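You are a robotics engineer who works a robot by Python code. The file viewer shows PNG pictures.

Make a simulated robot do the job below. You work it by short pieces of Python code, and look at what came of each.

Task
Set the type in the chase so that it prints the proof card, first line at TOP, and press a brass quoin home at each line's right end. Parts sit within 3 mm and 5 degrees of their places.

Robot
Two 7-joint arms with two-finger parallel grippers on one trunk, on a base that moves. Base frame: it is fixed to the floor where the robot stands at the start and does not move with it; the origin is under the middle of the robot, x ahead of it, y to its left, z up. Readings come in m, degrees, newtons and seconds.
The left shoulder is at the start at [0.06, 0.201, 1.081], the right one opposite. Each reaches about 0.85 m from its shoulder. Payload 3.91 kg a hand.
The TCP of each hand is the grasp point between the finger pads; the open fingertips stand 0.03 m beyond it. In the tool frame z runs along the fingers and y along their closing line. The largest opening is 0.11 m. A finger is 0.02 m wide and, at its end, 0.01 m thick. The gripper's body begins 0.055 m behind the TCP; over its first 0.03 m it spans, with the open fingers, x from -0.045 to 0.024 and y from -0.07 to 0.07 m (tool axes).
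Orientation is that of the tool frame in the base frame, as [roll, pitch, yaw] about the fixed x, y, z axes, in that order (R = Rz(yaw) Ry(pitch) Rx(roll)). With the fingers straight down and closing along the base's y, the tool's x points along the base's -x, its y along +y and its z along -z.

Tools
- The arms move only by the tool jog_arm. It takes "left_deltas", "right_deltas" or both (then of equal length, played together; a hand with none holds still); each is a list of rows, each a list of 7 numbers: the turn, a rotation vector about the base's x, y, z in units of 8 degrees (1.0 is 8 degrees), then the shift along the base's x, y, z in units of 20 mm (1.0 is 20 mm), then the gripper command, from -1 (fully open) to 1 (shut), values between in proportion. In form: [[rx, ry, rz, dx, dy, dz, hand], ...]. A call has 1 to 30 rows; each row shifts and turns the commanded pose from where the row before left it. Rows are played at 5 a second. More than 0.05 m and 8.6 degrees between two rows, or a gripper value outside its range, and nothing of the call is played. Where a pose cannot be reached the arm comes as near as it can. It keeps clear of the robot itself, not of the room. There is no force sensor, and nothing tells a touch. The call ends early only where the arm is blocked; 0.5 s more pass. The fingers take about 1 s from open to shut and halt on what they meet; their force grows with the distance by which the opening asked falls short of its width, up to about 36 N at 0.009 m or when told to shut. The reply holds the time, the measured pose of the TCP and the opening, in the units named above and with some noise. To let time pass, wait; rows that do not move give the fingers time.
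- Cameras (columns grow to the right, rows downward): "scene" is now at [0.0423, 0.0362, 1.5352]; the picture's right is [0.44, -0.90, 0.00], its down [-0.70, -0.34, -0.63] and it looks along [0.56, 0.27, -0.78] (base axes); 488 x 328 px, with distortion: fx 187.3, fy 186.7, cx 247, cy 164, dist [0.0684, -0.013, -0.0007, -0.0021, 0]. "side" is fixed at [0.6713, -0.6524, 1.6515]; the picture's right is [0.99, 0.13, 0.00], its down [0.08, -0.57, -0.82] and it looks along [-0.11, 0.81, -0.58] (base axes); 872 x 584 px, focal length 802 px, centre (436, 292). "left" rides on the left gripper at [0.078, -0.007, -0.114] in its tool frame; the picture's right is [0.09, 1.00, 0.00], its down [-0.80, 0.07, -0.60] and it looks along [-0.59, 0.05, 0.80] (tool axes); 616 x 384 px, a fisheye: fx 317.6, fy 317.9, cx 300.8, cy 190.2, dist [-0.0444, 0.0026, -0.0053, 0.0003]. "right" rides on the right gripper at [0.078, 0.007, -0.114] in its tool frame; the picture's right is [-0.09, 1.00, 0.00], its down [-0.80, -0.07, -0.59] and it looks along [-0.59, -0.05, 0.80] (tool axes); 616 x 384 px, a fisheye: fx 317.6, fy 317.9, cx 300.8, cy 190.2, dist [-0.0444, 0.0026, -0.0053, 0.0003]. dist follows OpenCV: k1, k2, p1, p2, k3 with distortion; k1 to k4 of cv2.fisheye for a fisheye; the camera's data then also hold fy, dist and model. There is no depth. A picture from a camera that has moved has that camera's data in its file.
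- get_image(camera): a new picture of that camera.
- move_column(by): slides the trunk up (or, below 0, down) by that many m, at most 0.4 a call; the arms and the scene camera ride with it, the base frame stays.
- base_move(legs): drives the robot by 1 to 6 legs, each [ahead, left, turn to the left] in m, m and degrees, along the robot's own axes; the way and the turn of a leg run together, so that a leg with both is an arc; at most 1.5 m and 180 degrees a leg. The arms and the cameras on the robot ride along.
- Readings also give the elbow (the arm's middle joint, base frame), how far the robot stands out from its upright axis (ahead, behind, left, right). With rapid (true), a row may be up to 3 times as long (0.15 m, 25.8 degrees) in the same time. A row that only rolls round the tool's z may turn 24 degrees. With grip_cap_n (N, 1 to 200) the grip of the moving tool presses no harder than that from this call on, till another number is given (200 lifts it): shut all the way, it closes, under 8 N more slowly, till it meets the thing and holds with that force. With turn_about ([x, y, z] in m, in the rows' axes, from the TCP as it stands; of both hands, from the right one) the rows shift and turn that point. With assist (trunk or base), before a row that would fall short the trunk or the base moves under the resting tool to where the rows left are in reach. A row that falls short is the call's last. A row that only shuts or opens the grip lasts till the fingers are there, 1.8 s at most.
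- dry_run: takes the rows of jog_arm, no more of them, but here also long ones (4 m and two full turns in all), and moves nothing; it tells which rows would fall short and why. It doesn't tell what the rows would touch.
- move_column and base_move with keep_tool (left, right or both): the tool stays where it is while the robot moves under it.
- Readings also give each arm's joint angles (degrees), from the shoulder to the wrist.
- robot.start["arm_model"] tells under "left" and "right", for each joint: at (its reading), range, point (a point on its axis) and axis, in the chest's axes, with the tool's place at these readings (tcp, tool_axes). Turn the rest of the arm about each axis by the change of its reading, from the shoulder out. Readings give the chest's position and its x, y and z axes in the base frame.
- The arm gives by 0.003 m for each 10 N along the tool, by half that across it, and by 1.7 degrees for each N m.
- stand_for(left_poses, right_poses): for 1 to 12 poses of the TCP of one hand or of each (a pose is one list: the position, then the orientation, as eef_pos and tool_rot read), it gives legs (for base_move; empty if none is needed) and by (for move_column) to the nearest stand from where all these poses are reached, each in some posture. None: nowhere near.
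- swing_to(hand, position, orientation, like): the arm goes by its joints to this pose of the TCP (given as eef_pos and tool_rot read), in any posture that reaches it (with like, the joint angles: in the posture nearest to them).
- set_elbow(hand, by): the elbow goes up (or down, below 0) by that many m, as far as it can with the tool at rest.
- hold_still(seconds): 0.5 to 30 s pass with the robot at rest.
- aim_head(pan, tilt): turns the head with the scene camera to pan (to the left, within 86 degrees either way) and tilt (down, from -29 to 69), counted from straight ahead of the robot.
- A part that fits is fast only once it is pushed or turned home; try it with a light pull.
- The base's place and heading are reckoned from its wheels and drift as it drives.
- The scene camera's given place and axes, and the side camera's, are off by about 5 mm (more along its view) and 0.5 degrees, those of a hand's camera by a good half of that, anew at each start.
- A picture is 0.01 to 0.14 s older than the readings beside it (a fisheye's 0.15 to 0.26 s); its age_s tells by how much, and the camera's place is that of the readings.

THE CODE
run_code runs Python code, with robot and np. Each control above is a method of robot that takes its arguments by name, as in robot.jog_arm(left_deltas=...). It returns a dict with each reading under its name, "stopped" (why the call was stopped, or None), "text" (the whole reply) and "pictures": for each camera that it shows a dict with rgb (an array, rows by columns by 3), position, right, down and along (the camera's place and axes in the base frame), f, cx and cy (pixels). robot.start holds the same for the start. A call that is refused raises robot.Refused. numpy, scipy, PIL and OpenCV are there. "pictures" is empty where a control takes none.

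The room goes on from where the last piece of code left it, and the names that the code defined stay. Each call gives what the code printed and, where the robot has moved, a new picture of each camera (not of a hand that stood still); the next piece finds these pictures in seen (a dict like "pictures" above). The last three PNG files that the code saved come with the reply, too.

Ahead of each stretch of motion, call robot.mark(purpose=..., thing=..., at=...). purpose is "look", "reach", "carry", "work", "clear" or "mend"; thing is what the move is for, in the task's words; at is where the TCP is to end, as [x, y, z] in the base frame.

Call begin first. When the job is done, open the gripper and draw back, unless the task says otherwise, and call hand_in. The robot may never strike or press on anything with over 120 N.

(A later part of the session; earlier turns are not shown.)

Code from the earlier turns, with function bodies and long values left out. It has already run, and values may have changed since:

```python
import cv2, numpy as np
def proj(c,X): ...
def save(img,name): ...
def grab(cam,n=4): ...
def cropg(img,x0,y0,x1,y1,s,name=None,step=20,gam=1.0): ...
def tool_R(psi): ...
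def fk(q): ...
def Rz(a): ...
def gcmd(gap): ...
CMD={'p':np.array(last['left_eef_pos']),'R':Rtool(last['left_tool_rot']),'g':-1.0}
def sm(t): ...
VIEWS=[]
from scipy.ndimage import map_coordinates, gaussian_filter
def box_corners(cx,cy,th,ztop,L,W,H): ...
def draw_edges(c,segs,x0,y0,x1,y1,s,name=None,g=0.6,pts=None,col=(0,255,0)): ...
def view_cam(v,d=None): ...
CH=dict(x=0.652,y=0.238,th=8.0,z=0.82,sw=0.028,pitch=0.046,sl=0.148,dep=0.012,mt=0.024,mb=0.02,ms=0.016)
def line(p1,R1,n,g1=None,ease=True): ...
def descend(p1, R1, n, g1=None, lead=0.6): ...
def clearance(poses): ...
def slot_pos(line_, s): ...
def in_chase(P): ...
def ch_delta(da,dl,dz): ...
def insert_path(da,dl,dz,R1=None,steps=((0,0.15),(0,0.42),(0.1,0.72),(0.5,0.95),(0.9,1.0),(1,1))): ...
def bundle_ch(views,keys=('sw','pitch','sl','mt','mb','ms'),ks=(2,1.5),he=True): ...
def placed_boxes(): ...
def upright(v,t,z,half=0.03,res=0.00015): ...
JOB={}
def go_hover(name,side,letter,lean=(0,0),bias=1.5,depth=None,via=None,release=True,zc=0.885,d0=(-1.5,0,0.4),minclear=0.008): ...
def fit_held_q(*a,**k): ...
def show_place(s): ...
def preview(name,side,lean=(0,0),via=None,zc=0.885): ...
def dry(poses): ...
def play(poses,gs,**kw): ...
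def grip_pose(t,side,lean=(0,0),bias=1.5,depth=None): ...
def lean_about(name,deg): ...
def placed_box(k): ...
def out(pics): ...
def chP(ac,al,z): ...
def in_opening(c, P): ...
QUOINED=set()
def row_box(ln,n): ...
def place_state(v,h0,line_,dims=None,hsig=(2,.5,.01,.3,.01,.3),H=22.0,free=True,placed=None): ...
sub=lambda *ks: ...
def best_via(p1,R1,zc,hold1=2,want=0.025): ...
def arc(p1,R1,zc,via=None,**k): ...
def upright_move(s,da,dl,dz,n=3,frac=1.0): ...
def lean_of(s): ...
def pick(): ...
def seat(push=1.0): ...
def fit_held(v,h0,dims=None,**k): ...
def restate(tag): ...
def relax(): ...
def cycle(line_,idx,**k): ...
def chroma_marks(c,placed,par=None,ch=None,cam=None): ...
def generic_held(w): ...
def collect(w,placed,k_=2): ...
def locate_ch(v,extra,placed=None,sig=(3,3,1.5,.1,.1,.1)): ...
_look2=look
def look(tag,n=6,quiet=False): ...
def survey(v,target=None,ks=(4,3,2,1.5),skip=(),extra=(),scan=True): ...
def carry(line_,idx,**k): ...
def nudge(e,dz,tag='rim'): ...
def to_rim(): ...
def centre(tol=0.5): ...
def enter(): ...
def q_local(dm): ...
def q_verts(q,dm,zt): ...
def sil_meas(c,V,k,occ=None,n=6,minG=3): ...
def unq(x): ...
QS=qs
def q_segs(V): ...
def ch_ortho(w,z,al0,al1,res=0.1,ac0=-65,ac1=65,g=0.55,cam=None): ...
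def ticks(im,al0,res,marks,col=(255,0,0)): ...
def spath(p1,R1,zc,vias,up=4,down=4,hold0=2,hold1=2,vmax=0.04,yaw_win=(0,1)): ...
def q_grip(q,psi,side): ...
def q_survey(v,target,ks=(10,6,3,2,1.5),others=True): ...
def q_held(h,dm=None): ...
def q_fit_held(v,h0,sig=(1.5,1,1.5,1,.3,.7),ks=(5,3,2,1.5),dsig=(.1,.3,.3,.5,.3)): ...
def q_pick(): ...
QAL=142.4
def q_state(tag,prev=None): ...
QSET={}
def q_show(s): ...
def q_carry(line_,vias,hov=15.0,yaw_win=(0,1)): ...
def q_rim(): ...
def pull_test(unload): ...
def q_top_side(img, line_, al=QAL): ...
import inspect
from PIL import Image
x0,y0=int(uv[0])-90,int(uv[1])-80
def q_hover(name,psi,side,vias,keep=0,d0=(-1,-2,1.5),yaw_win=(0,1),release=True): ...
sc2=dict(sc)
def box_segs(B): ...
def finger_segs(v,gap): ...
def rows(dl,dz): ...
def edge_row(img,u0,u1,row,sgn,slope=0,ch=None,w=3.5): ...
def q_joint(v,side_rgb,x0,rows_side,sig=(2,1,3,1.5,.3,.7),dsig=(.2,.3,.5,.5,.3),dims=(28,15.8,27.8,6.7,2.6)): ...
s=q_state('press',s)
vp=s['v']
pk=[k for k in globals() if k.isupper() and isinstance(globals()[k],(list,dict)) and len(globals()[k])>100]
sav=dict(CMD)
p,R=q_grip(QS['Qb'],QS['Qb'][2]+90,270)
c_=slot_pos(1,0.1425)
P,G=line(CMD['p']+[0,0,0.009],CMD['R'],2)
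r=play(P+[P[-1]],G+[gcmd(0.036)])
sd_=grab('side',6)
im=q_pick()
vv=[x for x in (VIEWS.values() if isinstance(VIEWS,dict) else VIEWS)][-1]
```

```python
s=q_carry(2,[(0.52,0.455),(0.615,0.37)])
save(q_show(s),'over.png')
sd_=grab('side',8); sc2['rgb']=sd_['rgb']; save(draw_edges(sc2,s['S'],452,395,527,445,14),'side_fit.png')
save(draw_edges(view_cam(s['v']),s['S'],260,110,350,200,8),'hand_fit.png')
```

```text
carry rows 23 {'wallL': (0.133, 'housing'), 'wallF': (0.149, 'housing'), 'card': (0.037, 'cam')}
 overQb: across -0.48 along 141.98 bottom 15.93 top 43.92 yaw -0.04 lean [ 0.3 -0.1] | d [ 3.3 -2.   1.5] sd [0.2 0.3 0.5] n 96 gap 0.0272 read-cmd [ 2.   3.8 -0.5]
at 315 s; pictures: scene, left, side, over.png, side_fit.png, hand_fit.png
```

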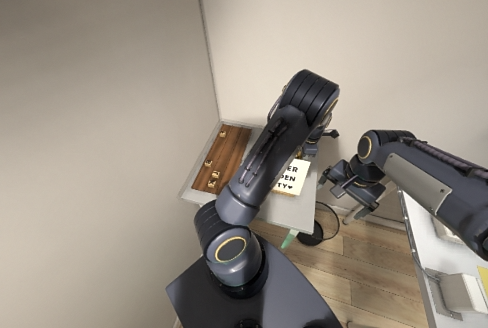

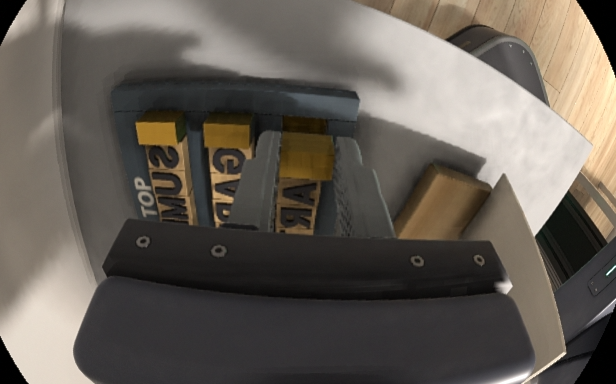

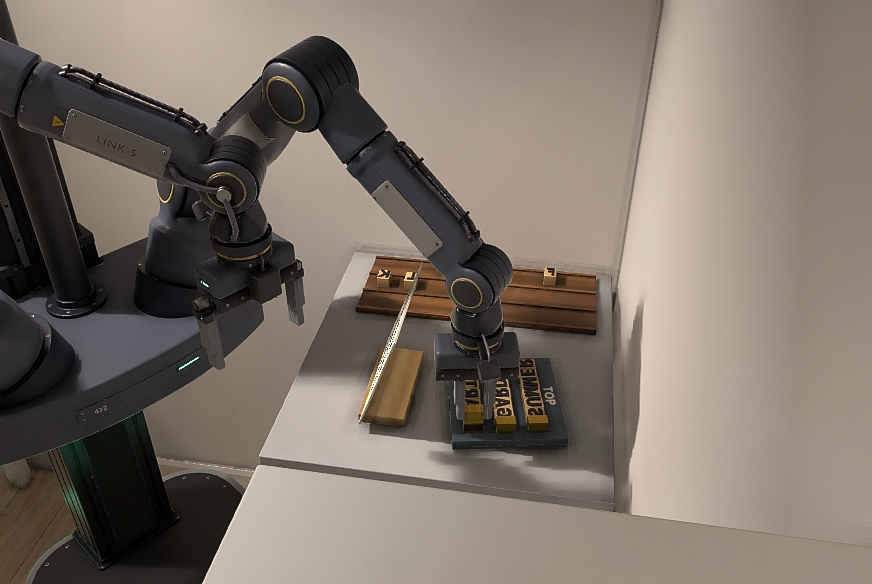

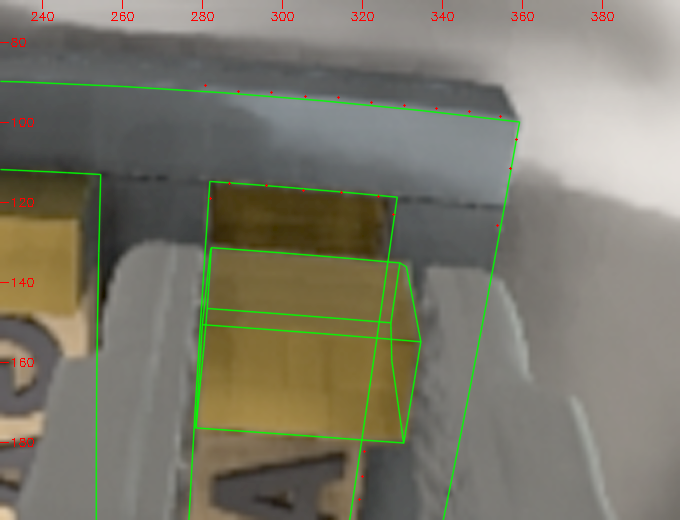

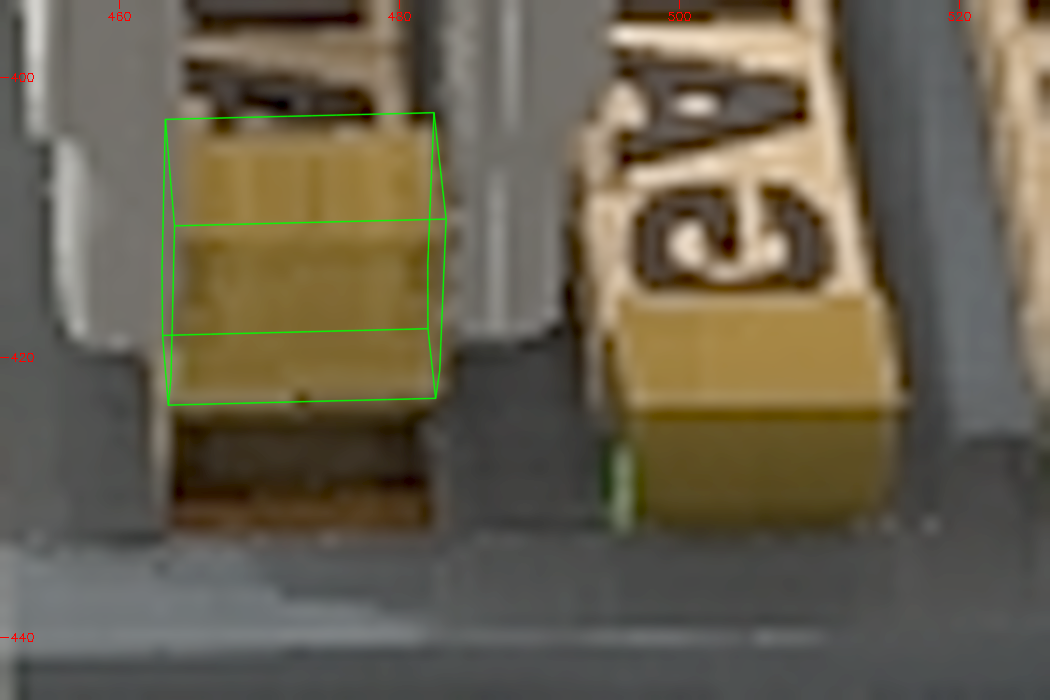

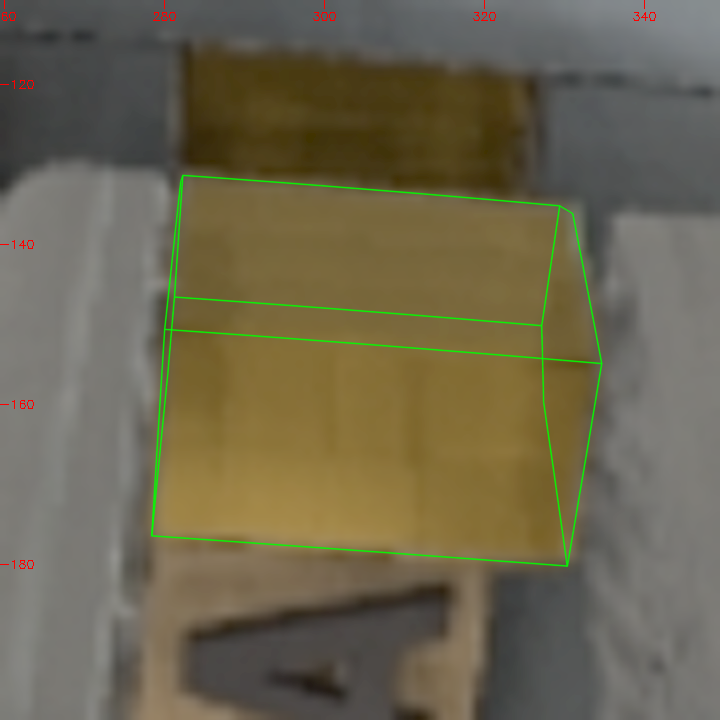

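```python
robot.mark(purpose="carry",thing="brass quoin to the right end of line 3",at=list(map(float,CMD['p']-[0,0,0.014])))
play(*descend(CMD['p']+ch_delta(-s['across']+0.3,QAL-s['along'],1.5-s['h']),Rz(-s['yaw'])@CMD['R'],4,lead=0.5))
s=q_state('rim',s)
save(q_show(s),'over.png')
sd_=grab('side',8); sc2['rgb']=sd_['rgb']; save(draw_edges(sc2,s['S'],452,395,527,445,14),'side_fit.png')
```

```text
rimQb: across -0.84 along 143.02 bottom 1.39 top 29.38 yaw -0.09 lean [ 0.5 -0.2] | d [ 2.1 -2.9  1.3] sd [0.3 0.3 0.5] n 89 gap 0.0272 read-cmd [0.9 2.3 0.9]
at 317 s; pictures: scene, left, side, over.png, side_fit.png
```

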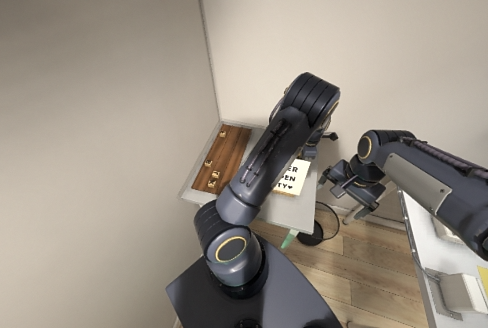

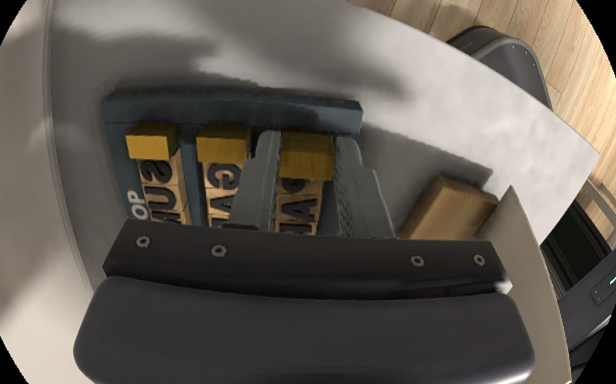

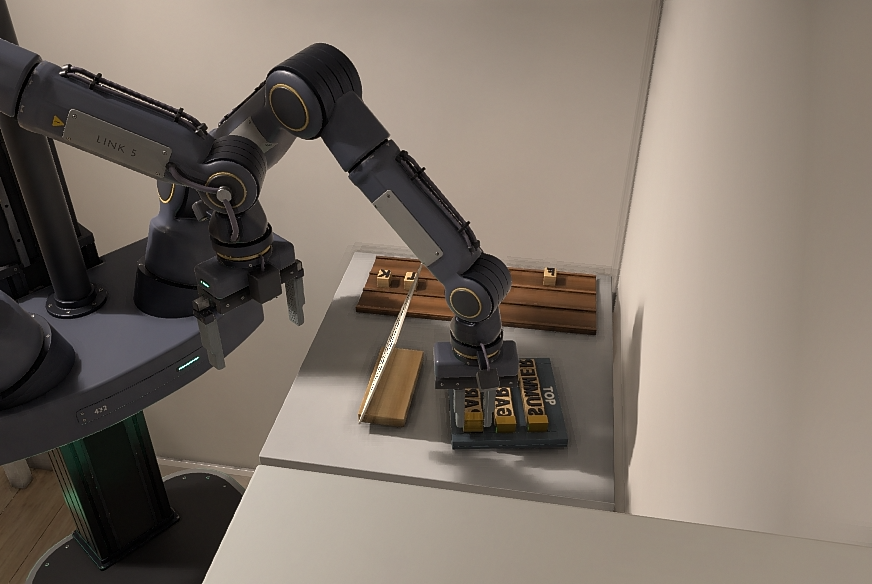

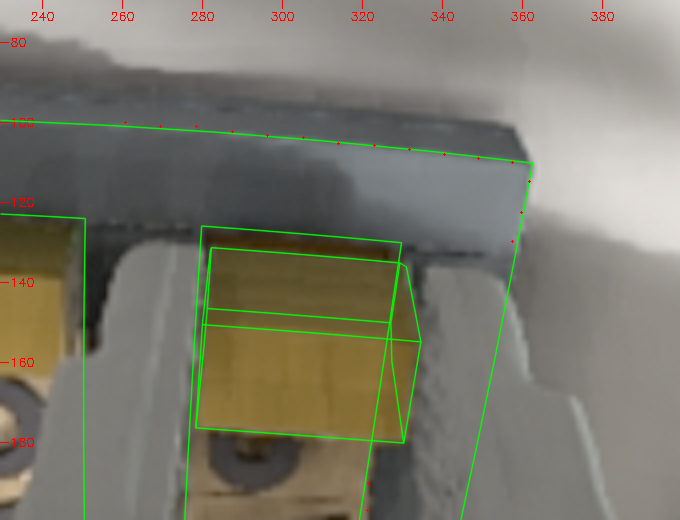

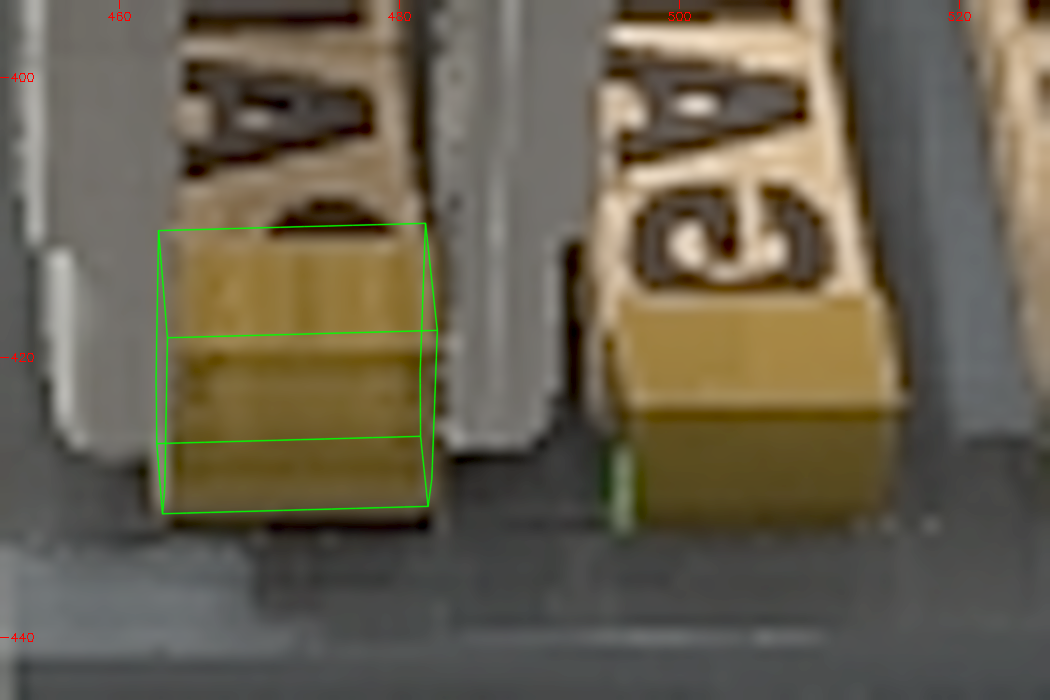

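```python
robot.mark(purpose="work",thing="press the brass quoin home in line 3",at=list(map(float,CMD['p']+[0,0,(-10.3-s['h'])/1000])))
def lag(s): return (s['v']['read_p'][2]-s['v']['cmd_p'][2])*1000
z0=s['v']['read_p'][2]; p0=CMD['p'].copy()
play([(p0+ch_delta(1.0,-0.4,-0.3),CMD['R']),(p0+ch_delta(1.0,-0.6,-3.0),CMD['R']),(p0+ch_delta(1.0,-0.6,-6.0),CMD['R'])],[1.0]*3)
s=q_state('in',s); z1=s['v']['read_p'][2]; print('went down',(z0-z1)*1000)
if z0-z1>0.0035:
    zseat=0.8506+0.0078
    play(*line(np.r_[CMD['p'][:2],zseat-0.0115],CMD['R'],5))
    s['v']['d'][2]+=9.0
    s=q_state('press',s); print('read z',s['v']['read_p'][2],'expected',zseat)
save(q_show(s),'over.png')
sd_=grab('side',8); sc2['rgb']=sd_['rgb']; save(draw_edges(sc2,s['S'],452,395,547,445,12),'side_fit.png')
print('tops',[q_top_side(sd_['rgb'],i) for i in range(3)])
```

```text
inQb: across 0.34 along 142.10 bottom -5.17 top 22.82 yaw -0.08 lean [ 0.2 -0.2] | d [ 2.5 -2.5  0.8] sd [0.3 0.3 0.5] n 82 gap 0.0272 read-cmd [1.9 2.9 1. ]
went down 5.900000000000016
 pressQb: across 0.47 along 142.24 bottom -10.02 top 17.97 yaw -0.06 lean [ 0.4 -0.4] | d [ 2.5 -2.8  9.7] sd [0.3 0.3 0.5] n 79 gap 0.0273 read-cmd [ 2.8  2.6 10.9]
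read z 0.8578 expected 0.8584
tops [17.4, 16.9, 16.3]
at 319 s; pictures: scene, left, side, over.png, side_fit.png
```

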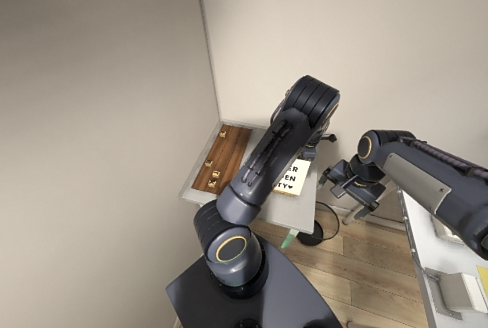

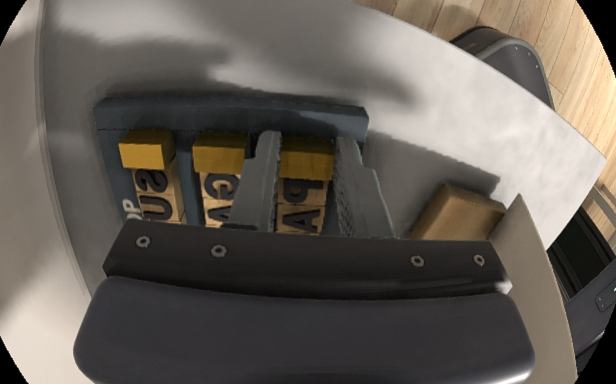

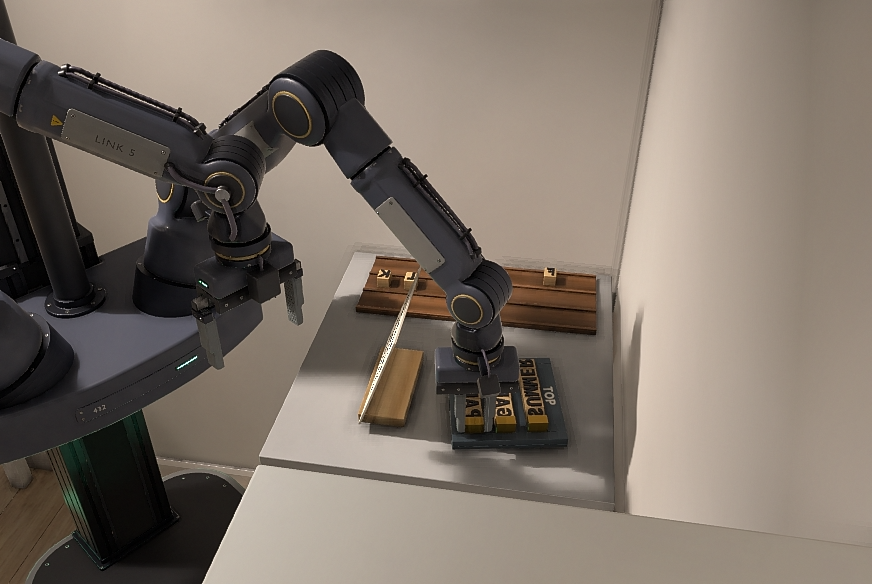

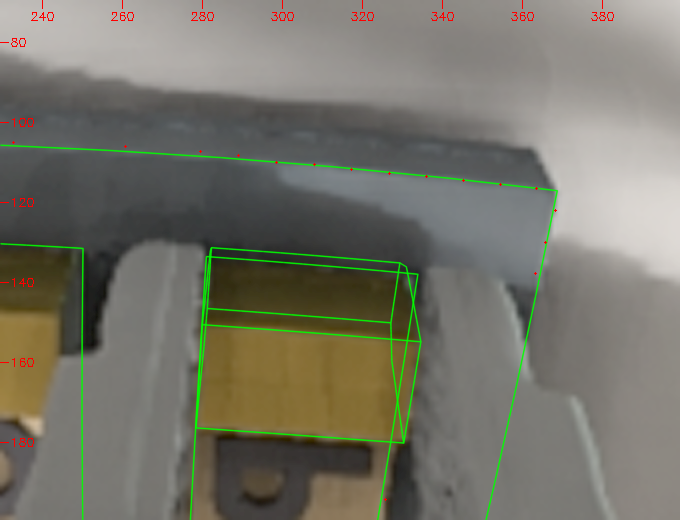

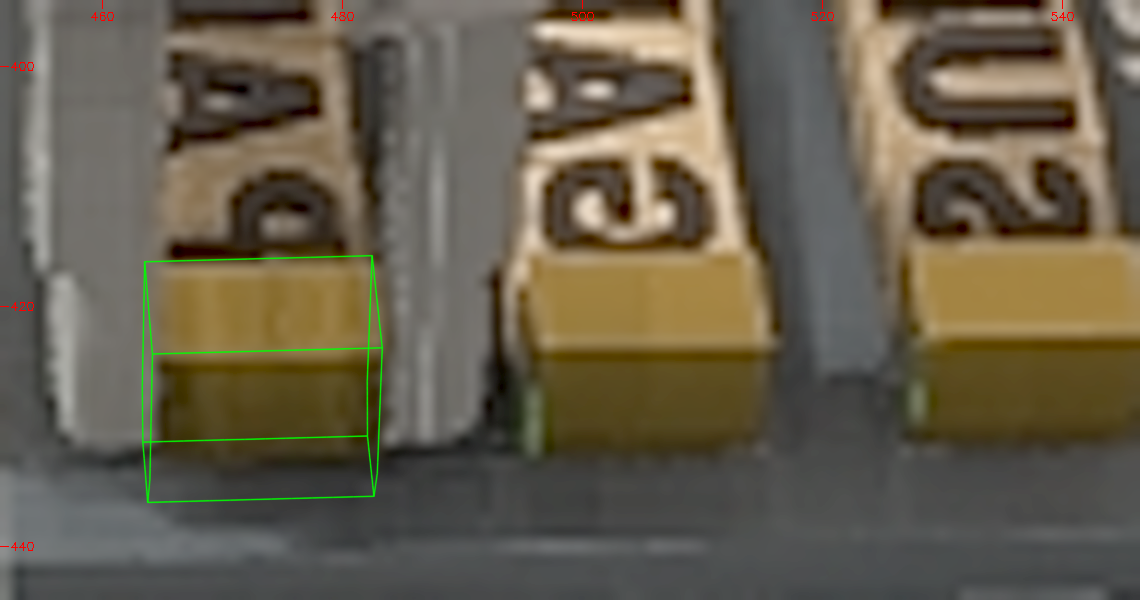

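```python
c_=slot_pos(2,0.1425); QSET['Qb']=box_corners(c_[0],c_[1],CH['th'],CH['z']+0.0178,0.028,0.0155,0.028); QUOINED.add(2)
pe=np.array([0.65,0.31,1.0])
robot.mark(purpose="clear",thing="brass quoin set in line 3",at=list(map(float,pe)))
P,G=line(CMD['p']+[0,0,0.0095],CMD['R'],2); P=P+[P[-1]]; G=G+[gcmd(0.036)]
p0=P[-1][0]; n=11
for i in range(1,n+1):
    t=i/n; a=sm(np.clip((i-3)/(n-3),0,1)); b=sm(t)
    P.append((p0+(pe-p0)*[a,a,b],CMD['R'])); G.append(gcmd(0.036) if i<5 else -1.0)
cl=clearance(P); print(cl,[round(q[0][2],3) for q in P]); assert min(c[0] for c in cl.values())>0.02
r=play(P,G); print(r['stopped'])
vf=look('final')
sd_=grab('side',10); print('tops',[q_top_side(sd_['rgb'],i) for i in range(3)])
Image.fromarray(sd_['rgb'][y0:y0+130,x0-30:x0+150]).resize((1260,910),Image.LANCZOS).save('s_crop.png')
Image.fromarray(vf['rgb']).resize((1232,768),Image.LANCZOS).save('l_full.png')
```

```text
{'wallL': (0.277, 'wrist'), 'wallF': (0.137, 'housing'), 'card': (0.046, 'housing')} [np.float64(0.852), np.float64(0.856), np.float64(0.856), np.float64(0.86), np.float64(0.869), np.float64(0.883), np.float64(0.9), np.float64(0.918), np.float64(0.938), np.float64(0.957), np.float64(0.974), np.float64(0.987), np.float64(0.997), np.float64(1.0)]
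None
final 180 cmd [0.65 0.31 1.  ] read-cmd [1.  1.5 3. ] rot err [-0.14 -0.05  0.07] gap 0.11 q [ -4  32 -41  82   4  62 105] elb [0.37 0.34 1.36]
tops [17.4, 16.9, 16.8]
at 322 s; pictures: scene, left, side, s_crop.png, l_full.png
```

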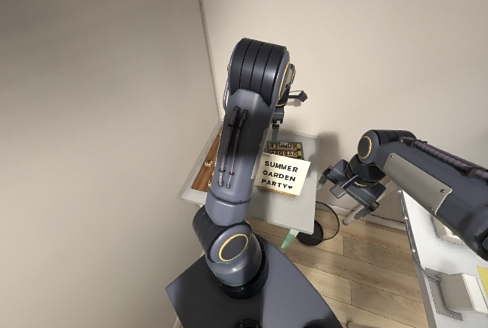

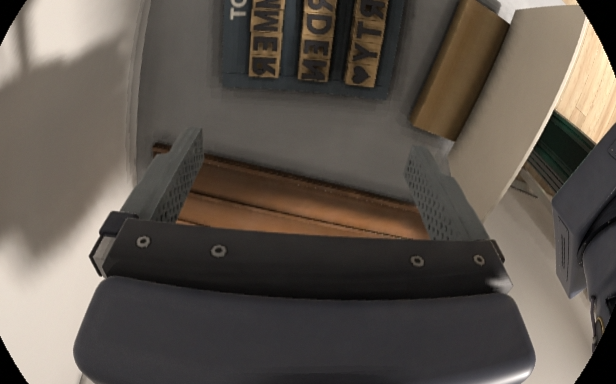

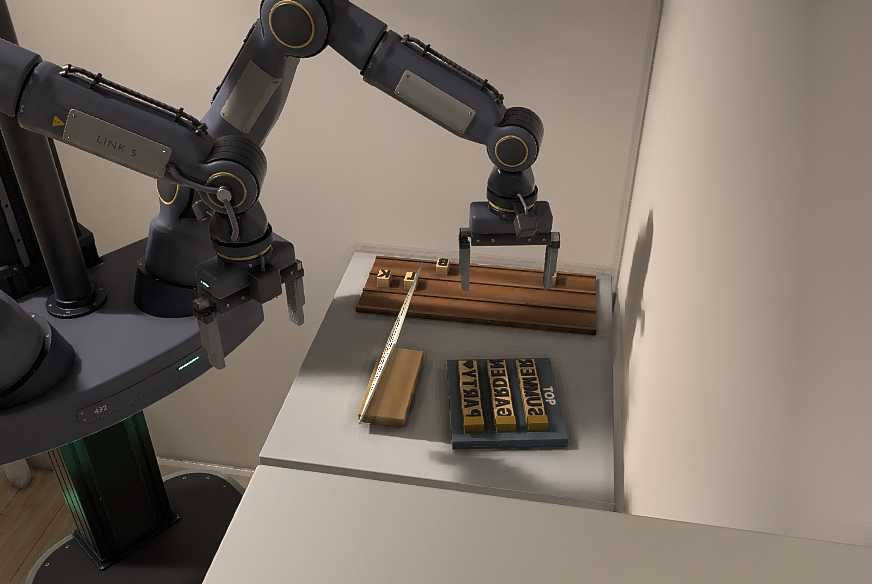

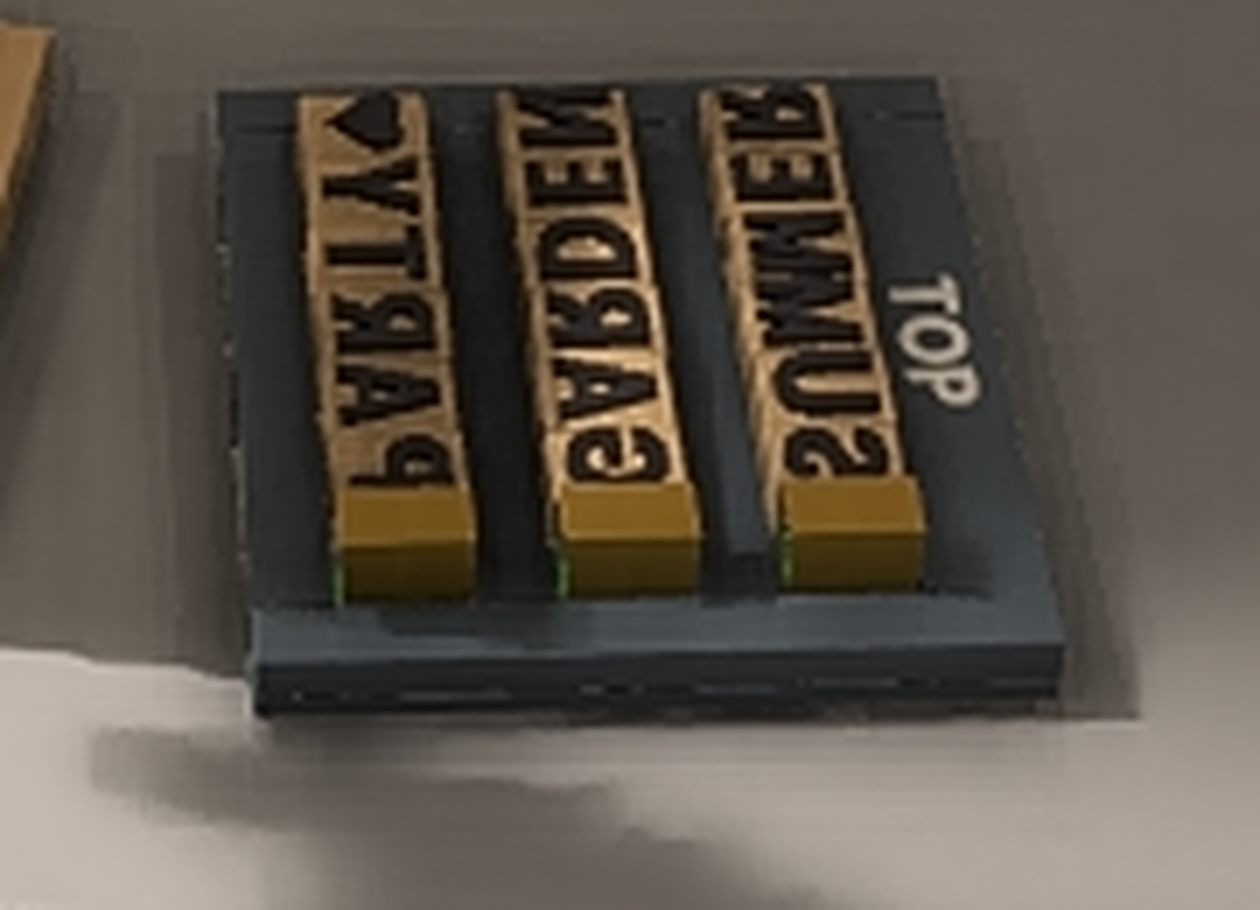

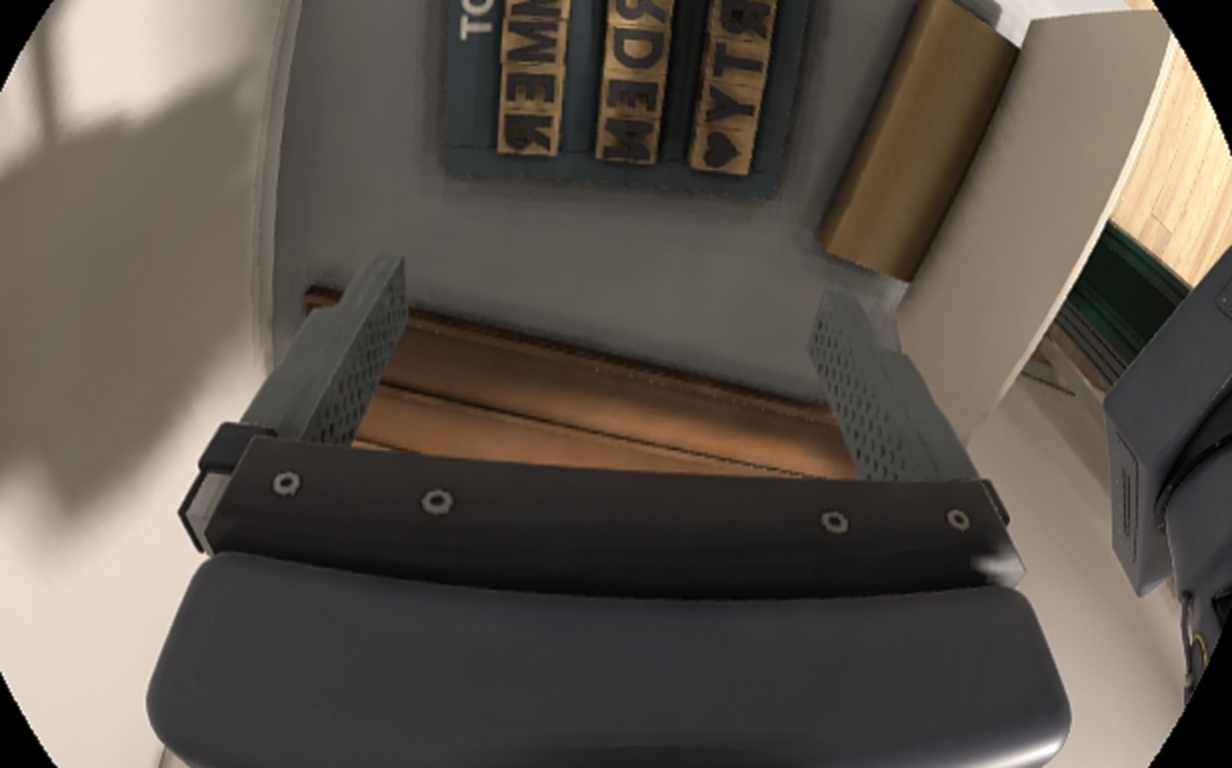

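```python
sc2['rgb']=sd_['rgb']
al,ac=np.meshgrid(np.arange(-20,175,0.2),np.arange(90,-85,-0.2))
uv=proj(sc2,chP(ac.ravel(),al.ravel(),np.full(al.size,12.0)))
o=np.stack([map_coordinates(sd_['rgb'][...,k].astype(np.float32),uv.T[::-1],order=3) for k in range(3)],-1).reshape(al.shape+(3,))
o=255*(np.clip(o,0,255)/255)**0.7
save(o[:,::-1],'print_view.png')
sn=grab('scene',6); save(cropg(sn['rgb'],235,125,335,215,9),'card.png')
st=robot.start['pictures']['side']['rgb']
save(np.vstack([cv2.resize(a[235:515,250:630],None,fx=2.2,fy=2.2,interpolation=cv2.INTER_CUBIC) for a in (st,sd_['rgb'])]),'before_after.png')
```

```text
at 322 s; pictures: print_view.png, card.png, before_after.png
```

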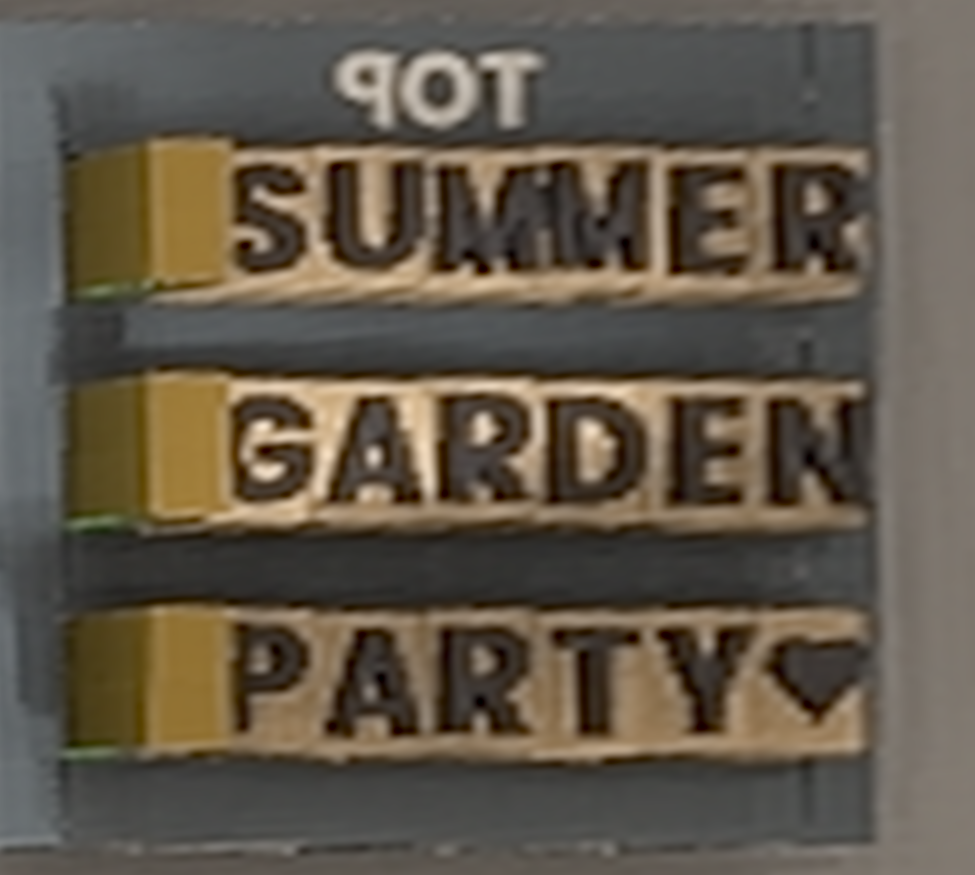

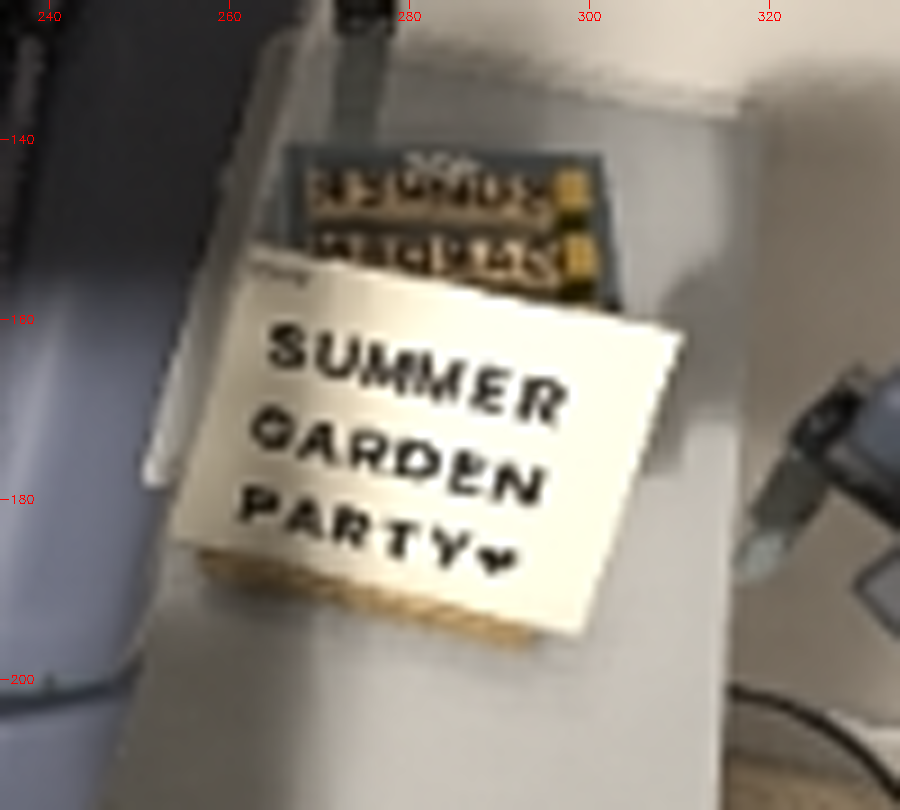

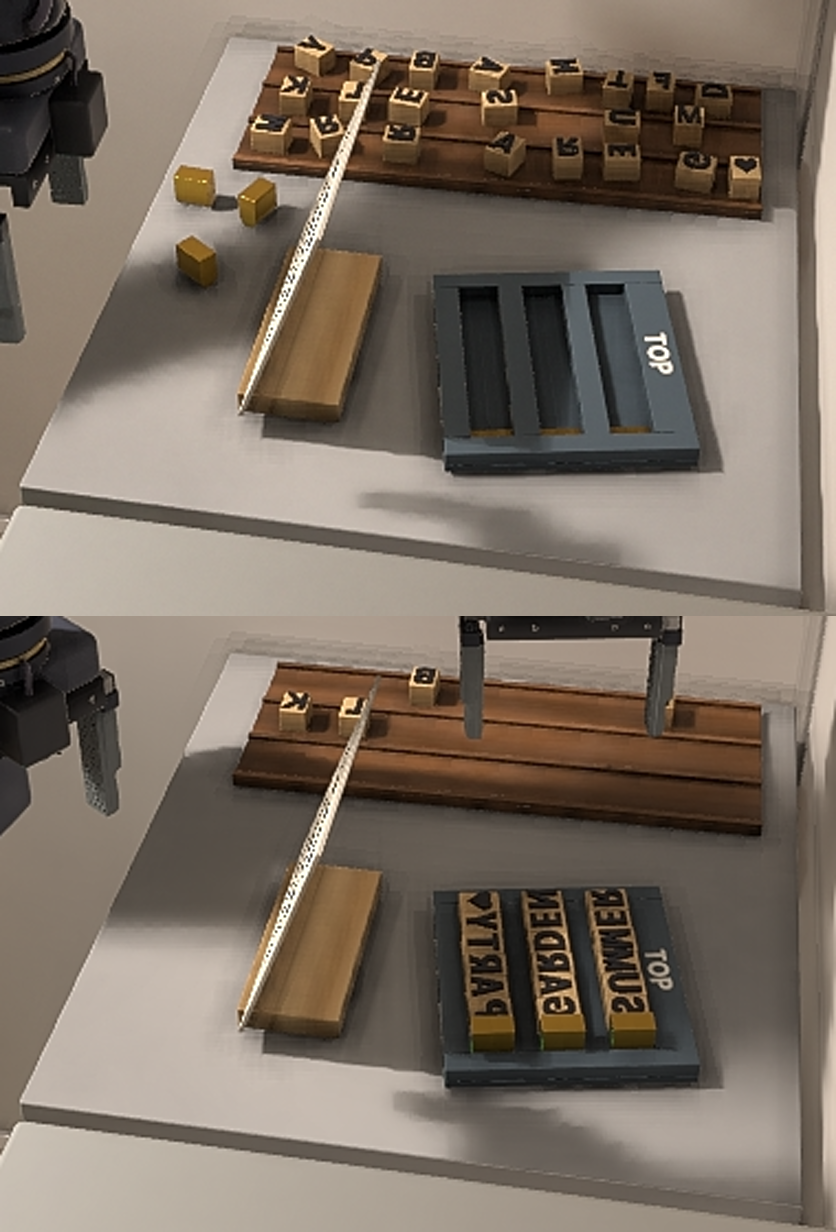

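Request:
hand_in()

```text
Handed in.
```

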